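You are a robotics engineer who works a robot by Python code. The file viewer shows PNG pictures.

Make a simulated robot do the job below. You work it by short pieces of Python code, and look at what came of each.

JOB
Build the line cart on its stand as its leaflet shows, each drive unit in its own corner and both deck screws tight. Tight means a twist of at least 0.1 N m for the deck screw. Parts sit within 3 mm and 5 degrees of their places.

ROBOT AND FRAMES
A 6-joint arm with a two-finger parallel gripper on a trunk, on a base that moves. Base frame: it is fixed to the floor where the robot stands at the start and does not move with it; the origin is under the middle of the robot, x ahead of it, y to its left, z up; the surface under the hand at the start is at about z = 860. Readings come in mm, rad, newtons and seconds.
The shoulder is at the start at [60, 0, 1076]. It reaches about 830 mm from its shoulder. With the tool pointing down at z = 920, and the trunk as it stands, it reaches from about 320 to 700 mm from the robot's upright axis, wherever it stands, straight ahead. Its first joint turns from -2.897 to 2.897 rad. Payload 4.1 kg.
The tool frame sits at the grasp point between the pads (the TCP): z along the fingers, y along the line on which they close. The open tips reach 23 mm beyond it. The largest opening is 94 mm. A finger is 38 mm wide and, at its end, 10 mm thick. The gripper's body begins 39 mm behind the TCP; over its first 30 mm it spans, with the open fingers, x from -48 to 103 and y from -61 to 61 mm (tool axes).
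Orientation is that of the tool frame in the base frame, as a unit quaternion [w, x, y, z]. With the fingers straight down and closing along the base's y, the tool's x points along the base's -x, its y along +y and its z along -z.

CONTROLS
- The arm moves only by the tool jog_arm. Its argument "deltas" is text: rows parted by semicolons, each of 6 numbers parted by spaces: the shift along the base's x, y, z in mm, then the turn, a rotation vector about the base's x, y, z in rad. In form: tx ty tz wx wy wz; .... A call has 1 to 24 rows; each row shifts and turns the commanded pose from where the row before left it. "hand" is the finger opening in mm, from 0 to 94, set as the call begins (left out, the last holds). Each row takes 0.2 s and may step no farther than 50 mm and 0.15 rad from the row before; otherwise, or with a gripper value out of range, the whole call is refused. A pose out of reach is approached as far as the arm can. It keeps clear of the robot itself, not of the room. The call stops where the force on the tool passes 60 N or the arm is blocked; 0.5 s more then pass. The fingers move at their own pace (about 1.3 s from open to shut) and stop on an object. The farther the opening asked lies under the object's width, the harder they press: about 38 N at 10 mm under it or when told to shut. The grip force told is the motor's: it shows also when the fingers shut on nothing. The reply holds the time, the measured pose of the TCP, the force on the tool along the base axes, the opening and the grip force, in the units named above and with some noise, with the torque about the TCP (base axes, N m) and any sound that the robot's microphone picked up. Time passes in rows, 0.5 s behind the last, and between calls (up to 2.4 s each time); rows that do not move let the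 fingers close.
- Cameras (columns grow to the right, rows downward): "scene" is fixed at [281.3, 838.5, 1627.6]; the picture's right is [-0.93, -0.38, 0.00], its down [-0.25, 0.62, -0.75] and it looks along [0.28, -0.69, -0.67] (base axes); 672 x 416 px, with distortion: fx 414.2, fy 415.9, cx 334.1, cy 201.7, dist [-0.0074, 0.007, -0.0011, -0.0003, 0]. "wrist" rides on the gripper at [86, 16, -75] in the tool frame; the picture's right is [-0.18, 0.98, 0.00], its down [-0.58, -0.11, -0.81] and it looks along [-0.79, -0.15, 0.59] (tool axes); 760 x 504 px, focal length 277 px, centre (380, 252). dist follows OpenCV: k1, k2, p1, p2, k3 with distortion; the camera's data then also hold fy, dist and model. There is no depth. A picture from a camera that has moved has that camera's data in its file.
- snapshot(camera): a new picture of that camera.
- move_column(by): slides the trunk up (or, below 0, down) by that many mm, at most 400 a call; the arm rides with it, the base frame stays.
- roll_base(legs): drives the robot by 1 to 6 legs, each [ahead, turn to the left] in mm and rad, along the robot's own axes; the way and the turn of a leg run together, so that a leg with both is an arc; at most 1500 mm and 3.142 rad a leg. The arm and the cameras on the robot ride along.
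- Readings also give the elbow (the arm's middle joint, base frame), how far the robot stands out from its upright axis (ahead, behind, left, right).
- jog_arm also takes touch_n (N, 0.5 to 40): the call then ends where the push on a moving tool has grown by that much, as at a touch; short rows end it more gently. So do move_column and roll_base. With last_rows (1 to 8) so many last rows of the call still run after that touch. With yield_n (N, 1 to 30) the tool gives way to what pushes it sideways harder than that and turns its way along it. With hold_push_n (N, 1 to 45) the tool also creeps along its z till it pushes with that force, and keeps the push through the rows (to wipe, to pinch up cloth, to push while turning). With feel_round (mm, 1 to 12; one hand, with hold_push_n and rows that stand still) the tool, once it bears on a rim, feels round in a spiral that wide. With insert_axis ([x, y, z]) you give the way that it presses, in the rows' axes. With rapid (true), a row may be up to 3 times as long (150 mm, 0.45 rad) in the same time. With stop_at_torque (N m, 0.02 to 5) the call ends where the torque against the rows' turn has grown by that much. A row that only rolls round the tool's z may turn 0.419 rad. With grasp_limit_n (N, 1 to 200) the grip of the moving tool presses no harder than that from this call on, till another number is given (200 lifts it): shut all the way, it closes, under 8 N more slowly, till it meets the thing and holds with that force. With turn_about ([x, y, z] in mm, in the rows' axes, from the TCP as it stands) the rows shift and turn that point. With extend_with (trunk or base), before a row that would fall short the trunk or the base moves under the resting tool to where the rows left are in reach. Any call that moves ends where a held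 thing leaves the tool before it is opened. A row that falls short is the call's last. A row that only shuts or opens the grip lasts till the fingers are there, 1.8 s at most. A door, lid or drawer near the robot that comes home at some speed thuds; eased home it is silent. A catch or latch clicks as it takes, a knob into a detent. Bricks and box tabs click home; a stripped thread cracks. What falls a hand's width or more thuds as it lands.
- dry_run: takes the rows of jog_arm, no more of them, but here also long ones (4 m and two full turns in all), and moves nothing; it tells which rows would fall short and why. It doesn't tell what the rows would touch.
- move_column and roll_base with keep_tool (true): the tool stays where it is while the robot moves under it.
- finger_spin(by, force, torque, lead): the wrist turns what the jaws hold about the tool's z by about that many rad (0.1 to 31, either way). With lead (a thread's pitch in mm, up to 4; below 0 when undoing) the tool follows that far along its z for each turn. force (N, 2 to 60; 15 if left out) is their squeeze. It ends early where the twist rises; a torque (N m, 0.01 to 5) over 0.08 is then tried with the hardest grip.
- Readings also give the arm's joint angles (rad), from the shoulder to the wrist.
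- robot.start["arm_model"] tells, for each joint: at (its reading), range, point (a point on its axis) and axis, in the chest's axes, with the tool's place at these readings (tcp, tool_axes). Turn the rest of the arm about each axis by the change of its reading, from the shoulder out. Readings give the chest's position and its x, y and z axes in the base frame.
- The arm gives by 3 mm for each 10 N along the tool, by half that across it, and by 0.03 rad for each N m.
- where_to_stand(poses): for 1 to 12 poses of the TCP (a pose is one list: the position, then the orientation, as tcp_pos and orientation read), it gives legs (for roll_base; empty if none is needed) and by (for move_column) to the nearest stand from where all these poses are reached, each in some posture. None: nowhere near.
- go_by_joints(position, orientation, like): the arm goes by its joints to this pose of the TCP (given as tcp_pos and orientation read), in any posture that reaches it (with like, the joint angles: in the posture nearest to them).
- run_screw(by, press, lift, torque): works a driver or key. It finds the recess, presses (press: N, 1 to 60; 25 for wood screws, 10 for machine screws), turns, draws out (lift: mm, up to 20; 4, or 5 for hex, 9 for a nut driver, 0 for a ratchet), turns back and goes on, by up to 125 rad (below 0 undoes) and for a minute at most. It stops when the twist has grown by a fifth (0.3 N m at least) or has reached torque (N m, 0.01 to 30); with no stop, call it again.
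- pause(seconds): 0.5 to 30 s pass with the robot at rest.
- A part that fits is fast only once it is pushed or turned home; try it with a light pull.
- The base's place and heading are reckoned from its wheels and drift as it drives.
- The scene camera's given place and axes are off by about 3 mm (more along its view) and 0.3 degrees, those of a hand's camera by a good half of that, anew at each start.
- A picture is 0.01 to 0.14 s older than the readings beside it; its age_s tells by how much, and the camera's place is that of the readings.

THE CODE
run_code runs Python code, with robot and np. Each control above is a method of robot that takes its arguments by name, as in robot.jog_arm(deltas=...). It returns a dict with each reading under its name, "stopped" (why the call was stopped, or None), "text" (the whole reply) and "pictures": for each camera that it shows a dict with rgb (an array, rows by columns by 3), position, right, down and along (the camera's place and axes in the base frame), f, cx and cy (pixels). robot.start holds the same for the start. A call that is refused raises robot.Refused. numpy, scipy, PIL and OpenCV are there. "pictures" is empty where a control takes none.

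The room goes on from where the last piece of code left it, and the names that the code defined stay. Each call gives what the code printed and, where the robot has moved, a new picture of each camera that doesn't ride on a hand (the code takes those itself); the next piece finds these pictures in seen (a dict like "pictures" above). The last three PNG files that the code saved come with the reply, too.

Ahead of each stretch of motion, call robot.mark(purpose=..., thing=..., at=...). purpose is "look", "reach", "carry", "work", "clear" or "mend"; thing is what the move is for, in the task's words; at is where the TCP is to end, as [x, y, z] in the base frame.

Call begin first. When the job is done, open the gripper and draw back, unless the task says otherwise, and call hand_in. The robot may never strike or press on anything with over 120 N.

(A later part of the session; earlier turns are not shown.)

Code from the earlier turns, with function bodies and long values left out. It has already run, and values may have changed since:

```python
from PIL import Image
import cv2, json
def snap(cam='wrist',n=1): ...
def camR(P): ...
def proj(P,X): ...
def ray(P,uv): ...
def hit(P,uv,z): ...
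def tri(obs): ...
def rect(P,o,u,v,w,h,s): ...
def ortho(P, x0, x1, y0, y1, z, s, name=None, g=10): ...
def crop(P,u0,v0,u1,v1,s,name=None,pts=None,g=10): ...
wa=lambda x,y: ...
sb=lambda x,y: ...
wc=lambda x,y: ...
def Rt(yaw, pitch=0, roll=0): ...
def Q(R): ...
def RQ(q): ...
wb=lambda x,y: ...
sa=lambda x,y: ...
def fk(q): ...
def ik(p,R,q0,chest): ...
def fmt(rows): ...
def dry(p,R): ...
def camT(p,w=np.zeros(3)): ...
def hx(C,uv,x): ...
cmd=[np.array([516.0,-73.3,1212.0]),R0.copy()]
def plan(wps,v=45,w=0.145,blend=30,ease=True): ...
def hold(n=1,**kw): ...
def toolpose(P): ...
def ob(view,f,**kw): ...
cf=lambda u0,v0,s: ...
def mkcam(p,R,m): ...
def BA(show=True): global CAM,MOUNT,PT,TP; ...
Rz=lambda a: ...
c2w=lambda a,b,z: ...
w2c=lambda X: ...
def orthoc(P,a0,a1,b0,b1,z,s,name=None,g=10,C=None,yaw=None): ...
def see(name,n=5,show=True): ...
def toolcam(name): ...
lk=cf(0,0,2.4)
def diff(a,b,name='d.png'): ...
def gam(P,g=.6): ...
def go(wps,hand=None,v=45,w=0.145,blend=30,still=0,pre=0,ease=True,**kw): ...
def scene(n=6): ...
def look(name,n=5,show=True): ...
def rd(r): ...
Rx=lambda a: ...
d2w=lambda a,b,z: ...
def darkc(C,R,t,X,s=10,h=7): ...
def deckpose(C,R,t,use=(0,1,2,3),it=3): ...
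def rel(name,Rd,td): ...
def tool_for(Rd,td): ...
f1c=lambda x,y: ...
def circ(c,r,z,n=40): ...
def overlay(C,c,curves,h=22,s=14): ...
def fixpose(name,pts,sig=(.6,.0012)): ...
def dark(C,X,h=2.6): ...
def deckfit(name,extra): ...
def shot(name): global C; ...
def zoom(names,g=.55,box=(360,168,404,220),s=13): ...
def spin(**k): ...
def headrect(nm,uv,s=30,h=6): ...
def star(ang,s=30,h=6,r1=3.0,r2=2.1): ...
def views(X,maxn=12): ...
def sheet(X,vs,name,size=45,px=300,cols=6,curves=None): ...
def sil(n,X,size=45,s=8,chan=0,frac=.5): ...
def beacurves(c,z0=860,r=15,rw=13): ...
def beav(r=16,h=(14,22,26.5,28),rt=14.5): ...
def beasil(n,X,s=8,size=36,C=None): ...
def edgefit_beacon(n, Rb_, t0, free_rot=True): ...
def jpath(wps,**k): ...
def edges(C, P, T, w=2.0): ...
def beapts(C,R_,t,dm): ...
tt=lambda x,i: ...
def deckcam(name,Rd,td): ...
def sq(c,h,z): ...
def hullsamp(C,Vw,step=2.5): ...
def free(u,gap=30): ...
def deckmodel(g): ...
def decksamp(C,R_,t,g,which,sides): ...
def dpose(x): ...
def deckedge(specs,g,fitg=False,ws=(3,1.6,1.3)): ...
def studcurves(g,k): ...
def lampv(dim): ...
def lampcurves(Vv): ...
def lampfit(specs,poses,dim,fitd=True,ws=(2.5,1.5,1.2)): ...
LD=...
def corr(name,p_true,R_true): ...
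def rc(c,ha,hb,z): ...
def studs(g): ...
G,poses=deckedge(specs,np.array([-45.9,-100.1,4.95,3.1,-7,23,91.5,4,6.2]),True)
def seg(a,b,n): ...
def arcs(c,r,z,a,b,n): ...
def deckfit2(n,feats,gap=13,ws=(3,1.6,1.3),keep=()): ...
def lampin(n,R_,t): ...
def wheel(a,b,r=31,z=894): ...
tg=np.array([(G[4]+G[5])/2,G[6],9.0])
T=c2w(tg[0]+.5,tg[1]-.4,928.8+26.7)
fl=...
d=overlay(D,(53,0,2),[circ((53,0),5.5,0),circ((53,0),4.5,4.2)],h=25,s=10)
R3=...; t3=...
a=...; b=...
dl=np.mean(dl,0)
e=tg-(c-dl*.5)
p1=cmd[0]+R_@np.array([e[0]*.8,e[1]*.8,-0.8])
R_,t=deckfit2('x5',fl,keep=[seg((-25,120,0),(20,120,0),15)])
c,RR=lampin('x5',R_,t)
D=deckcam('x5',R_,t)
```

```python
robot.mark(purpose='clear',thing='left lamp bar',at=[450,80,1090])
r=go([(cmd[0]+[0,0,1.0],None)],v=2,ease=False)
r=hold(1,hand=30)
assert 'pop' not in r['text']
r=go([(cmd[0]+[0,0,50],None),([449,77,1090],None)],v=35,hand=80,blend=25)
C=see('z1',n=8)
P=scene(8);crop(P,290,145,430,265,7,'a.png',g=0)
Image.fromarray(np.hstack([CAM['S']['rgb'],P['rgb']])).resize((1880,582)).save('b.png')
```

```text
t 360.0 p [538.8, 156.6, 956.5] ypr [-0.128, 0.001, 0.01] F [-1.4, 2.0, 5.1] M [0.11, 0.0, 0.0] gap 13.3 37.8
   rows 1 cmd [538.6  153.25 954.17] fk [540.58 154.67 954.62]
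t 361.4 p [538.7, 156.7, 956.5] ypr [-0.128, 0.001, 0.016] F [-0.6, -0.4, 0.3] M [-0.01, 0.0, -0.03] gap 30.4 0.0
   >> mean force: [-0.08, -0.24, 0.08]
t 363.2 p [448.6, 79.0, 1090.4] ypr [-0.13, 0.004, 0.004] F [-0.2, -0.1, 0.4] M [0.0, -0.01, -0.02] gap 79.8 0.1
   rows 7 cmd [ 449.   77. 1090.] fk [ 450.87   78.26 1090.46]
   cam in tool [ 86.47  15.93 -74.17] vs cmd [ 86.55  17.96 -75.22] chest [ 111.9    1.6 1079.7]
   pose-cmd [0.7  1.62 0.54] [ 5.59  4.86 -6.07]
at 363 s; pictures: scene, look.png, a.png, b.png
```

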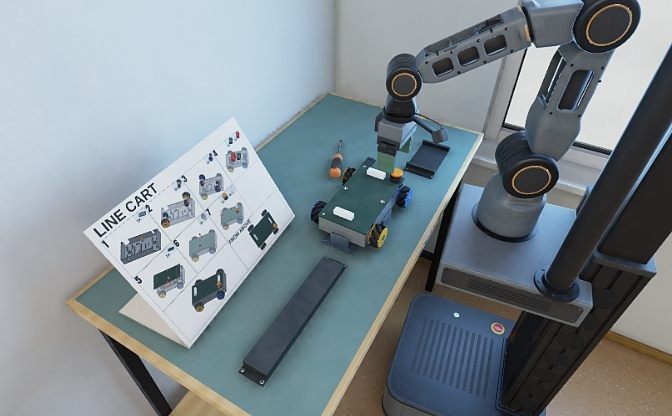

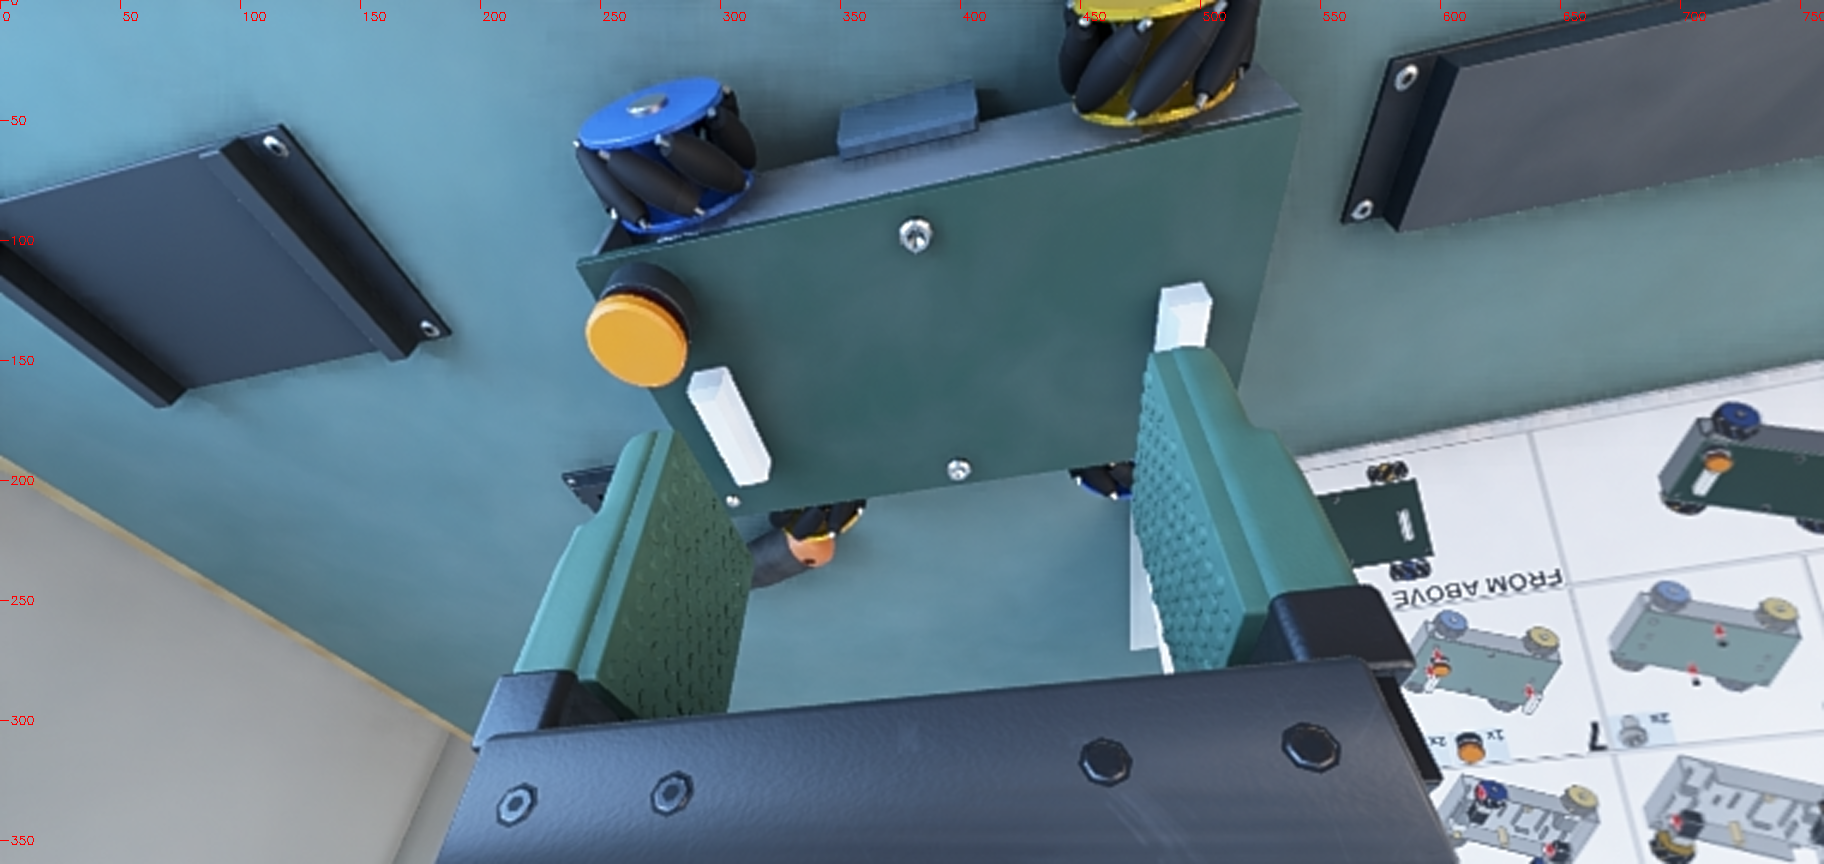

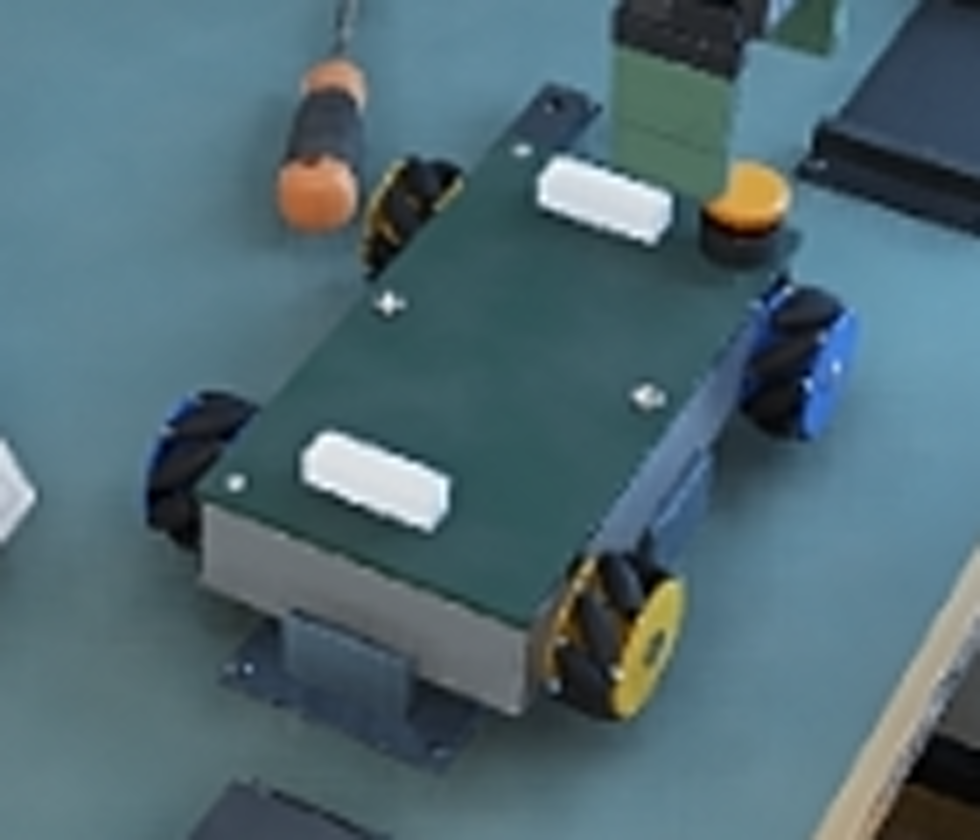

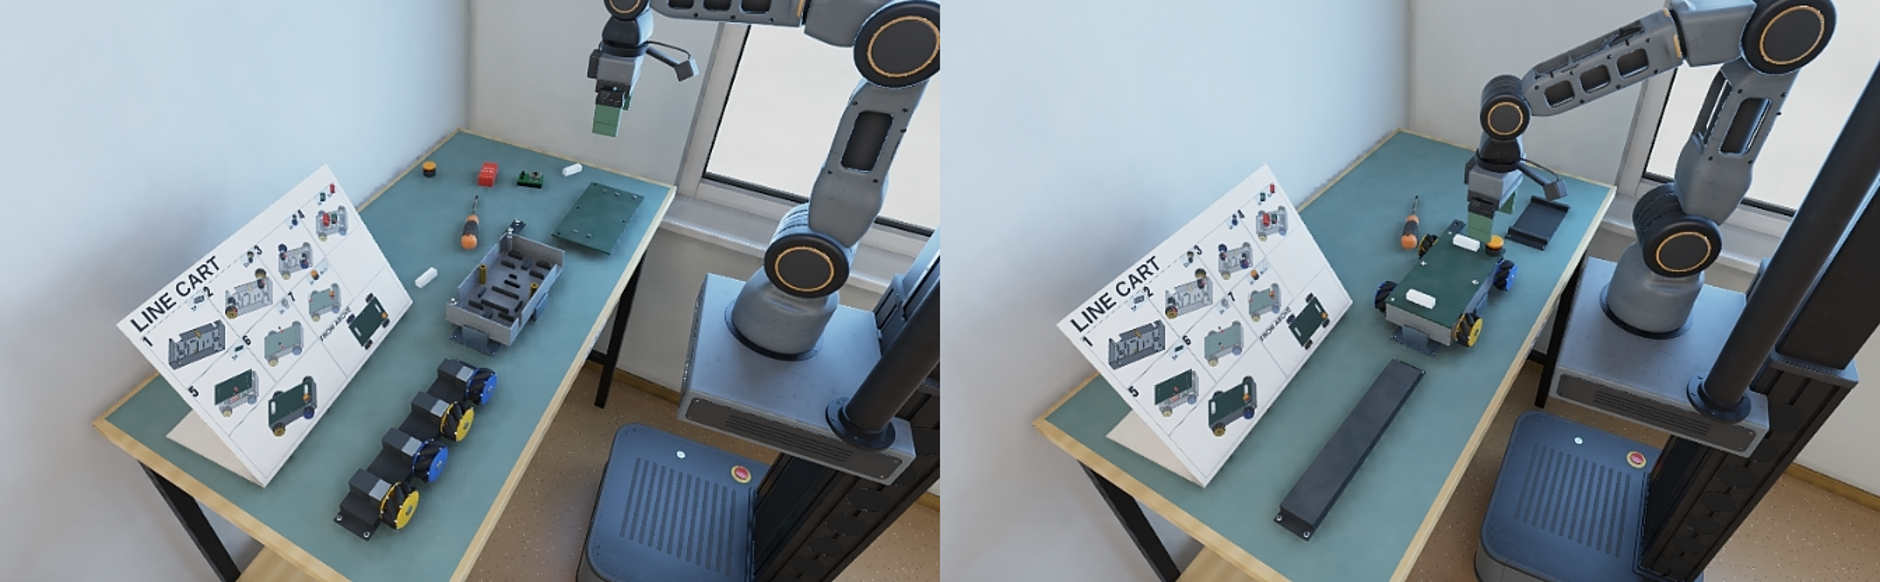

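```python
R_,t=deckfit2('z1',[seg((-65,-118,0),(-65,118,0),50)],gap=80,keep=[seg((65,-110,0),(65,70,0),40),seg((-62,120,0),(15,120,0),20),seg((-63,-120,0),(-52,-120,0),4),seg((-10,-120,0),(3,-120,0),4)])
D=deckcam('z1',R_,t)
ims=[overlay(D,(-46,-100,14),[circ((-46,-100),16,0),circ((-46,-100),14.5,28)],h=36,s=6)]
for sg in(-1,1): ims.append(overlay(D,(8,sg*91.2,8),lampcurves(lampv(LD)+[8.1,sg*91.2,0]),h=36,s=6))
ims.append(overlay(D,(-53,0,2),[circ((-53,0),5.5,0),circ((-53,0),4.5,4.2)],h=18,s=12))
Image.fromarray(np.hstack(ims)).save('a.png')
h,e=tri([(CAM['u3'],lk(481,187)),(CAM['z1'],lk(646,103))]);print('near-right hub',w2c(h),e)
P=scene(8);print('near-left hub',[w2c(hit(P,(290+656/7,145+650/7),z)) for z in(h[2],)],'far-left hub',w2c(hit(CAM['x1'],lk(1281,583),h[2])),'far-right hub',w2c(hit(CAM['t1'],lk(1275,462),h[2])))
```

```text
deck [ -0.97  -0.19 928.85] [ -0.25 -16.6   -2.01] 0.11225724379472306 118
near-right hub [-96.17 -83.59 895.74] [[-0.2, -0.3], [0.1, 0.2]]
near-left hub [array([-96.14,  79.21, 895.74])] far-left hub [ 96.97  84.71 895.74] far-right hub [ 97.33 -86.53 895.74]
at 363 s; pictures: look.png, a.png
```

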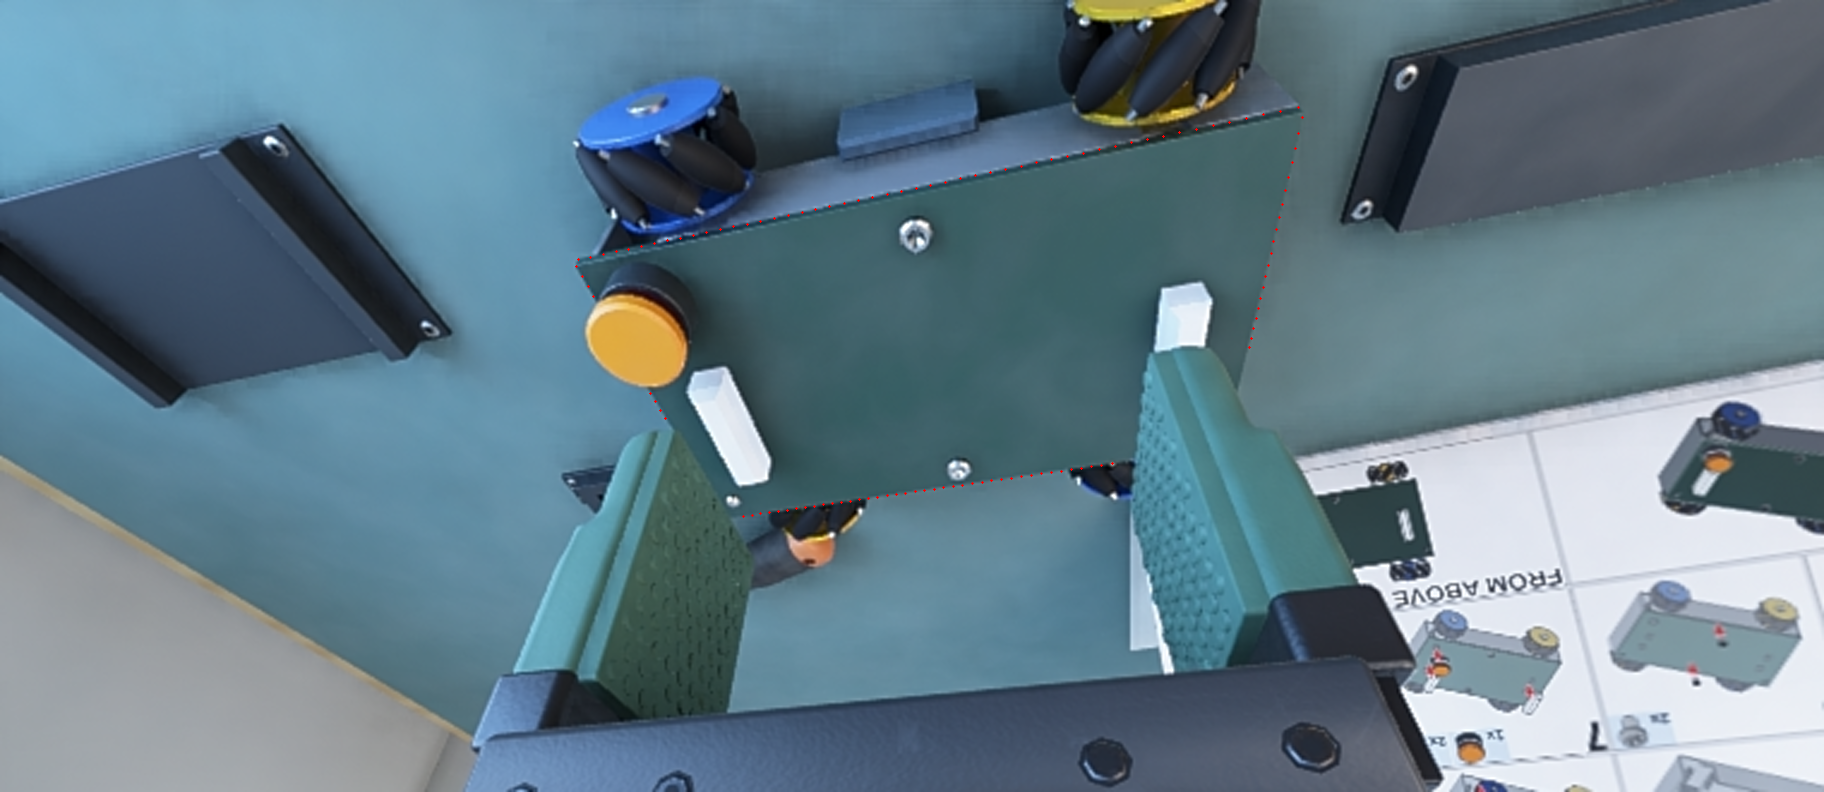

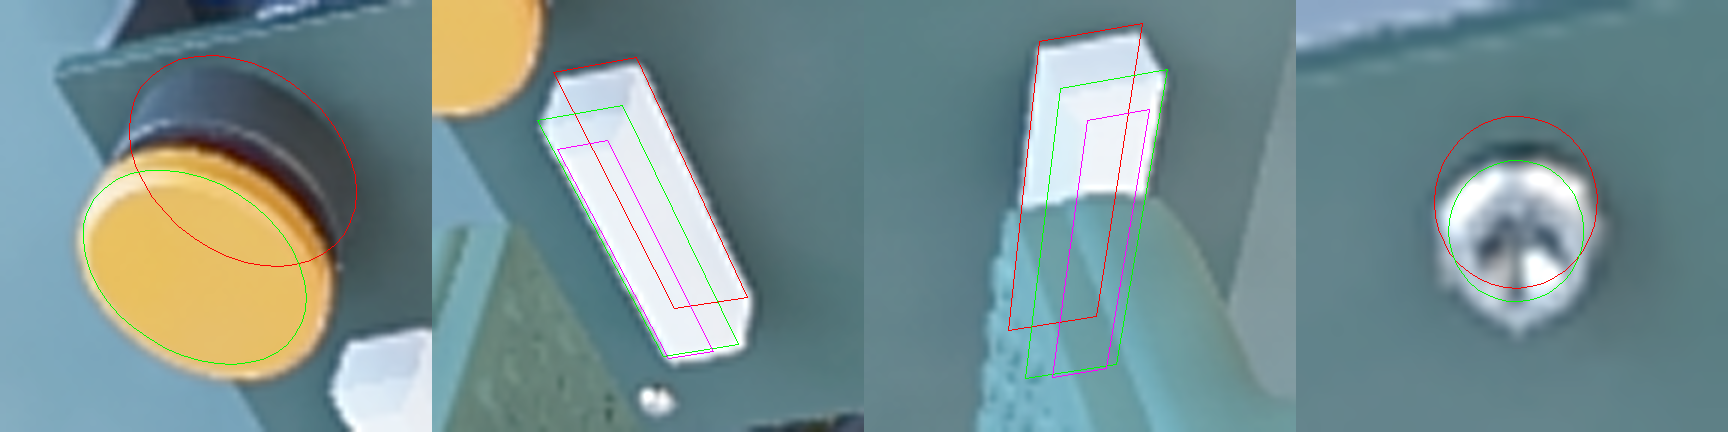

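```python
R_,t=deckfit2('z1',[seg((-65,-55,-4),(-65,55,-4),30)],gap=80,keep=[seg((65,-110,0),(65,70,0),40),seg((-62,120,0),(15,120,0),20),seg((-63,-120,0),(-52,-120,0),4),seg((-10,-120,0),(3,-120,0),4)])
D=deckcam('z1',R_,t)
ims=[overlay(D,(-46,-100,14),[circ((-46,-100),16,0),circ((-46,-100),14.5,28)],h=36,s=6)]
for sg in(-1,1): ims.append(overlay(D,(8,sg*91.2,8),lampcurves(lampv(LD)+[8.1,sg*91.2,0]),h=36,s=6))
ims.append(overlay(D,(-53,0,2),[circ((-53,0),5.5,0),circ((-53,0),4.5,4.2)],h=18,s=12))
Image.fromarray(np.hstack(ims)).save('a.png')
out=[]
for n in['u5','z1']:
    im=cv2.resize(CAM[n]['rgb'][:190,110:690],None,fx=3,fy=3,interpolation=cv2.INTER_CUBIC)
    for sg in(-1,1):
        for cu in[wheel(-95,sg*84,26,895.8),wheel(-96.3,sg*84,7,895.8),wheel(-69,sg*84,26,895.8)]:
            cv2.polylines(im,[((proj(CAM[n],cu)-[110,0])*3).round().astype(np.int32)],False,(255,0,0),1)
    out.append(im)
Image.fromarray(np.vstack(out)[:920]).save('look.png')
```

```text
deck [  0.33  -0.1  928.49] [-0.1  -0.26 -2.81] 0.09869093694286314 98
at 363 s; pictures: a.png, look.png
```

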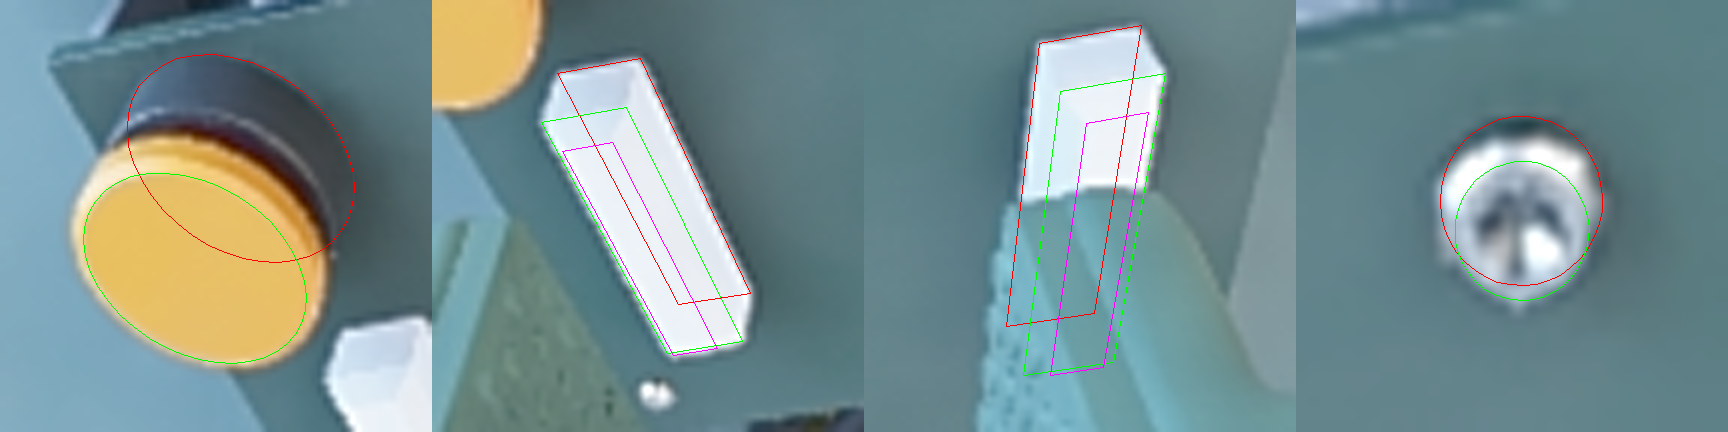

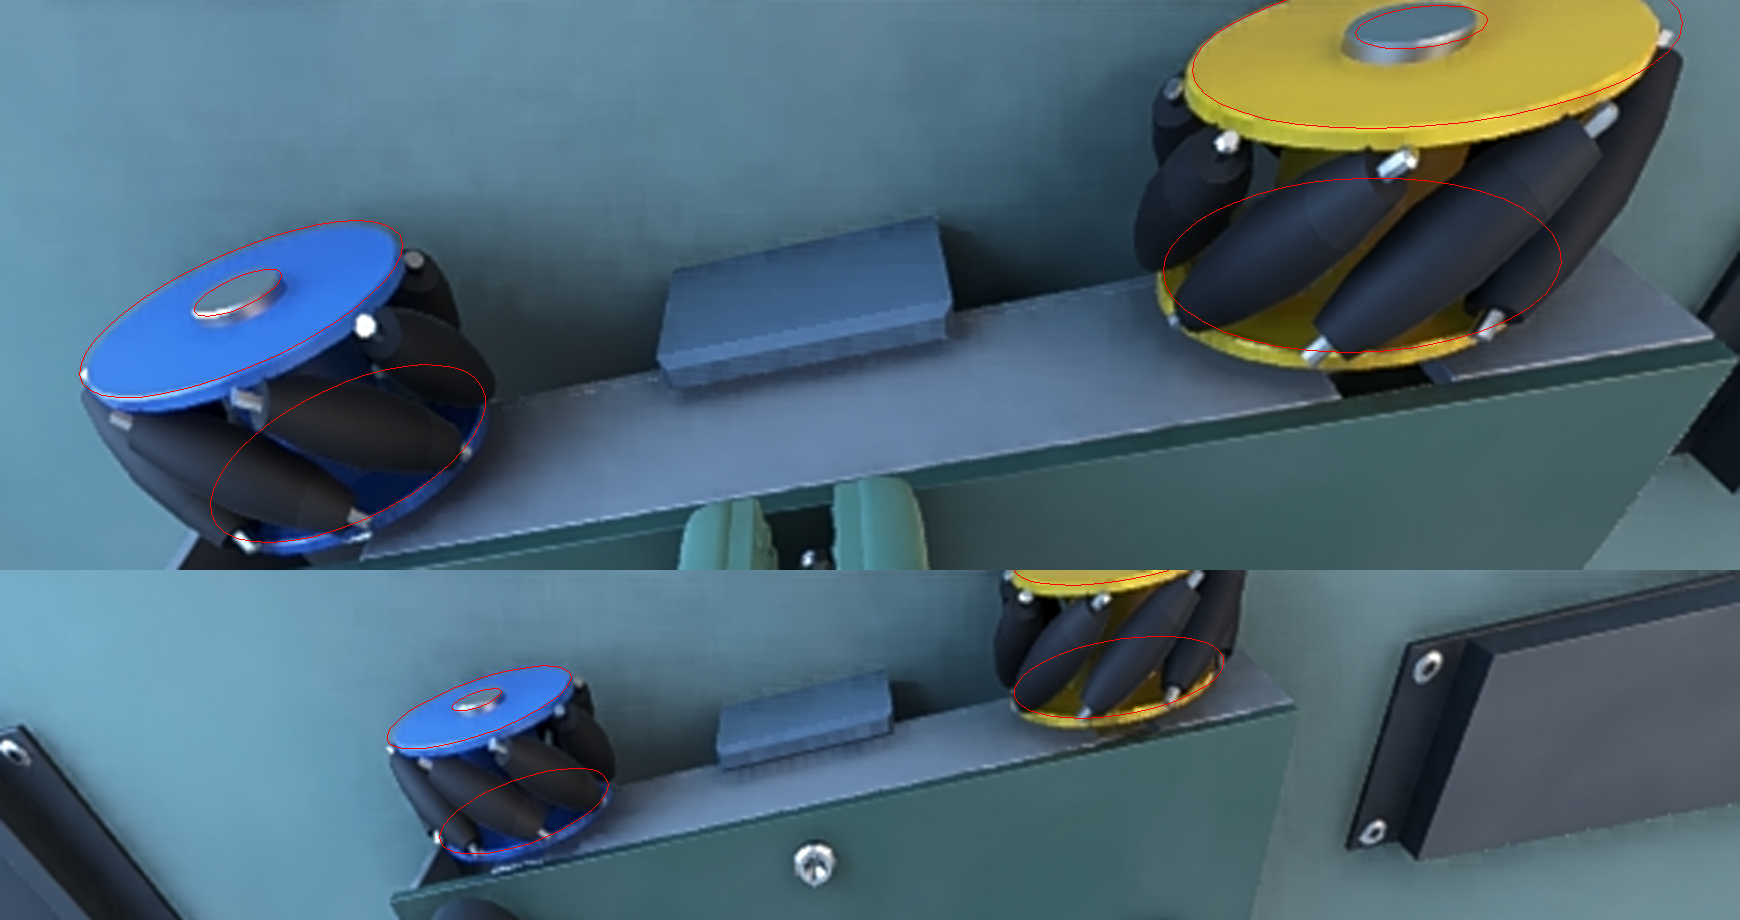

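Request:
hand_in()

```text
Handed in.
```

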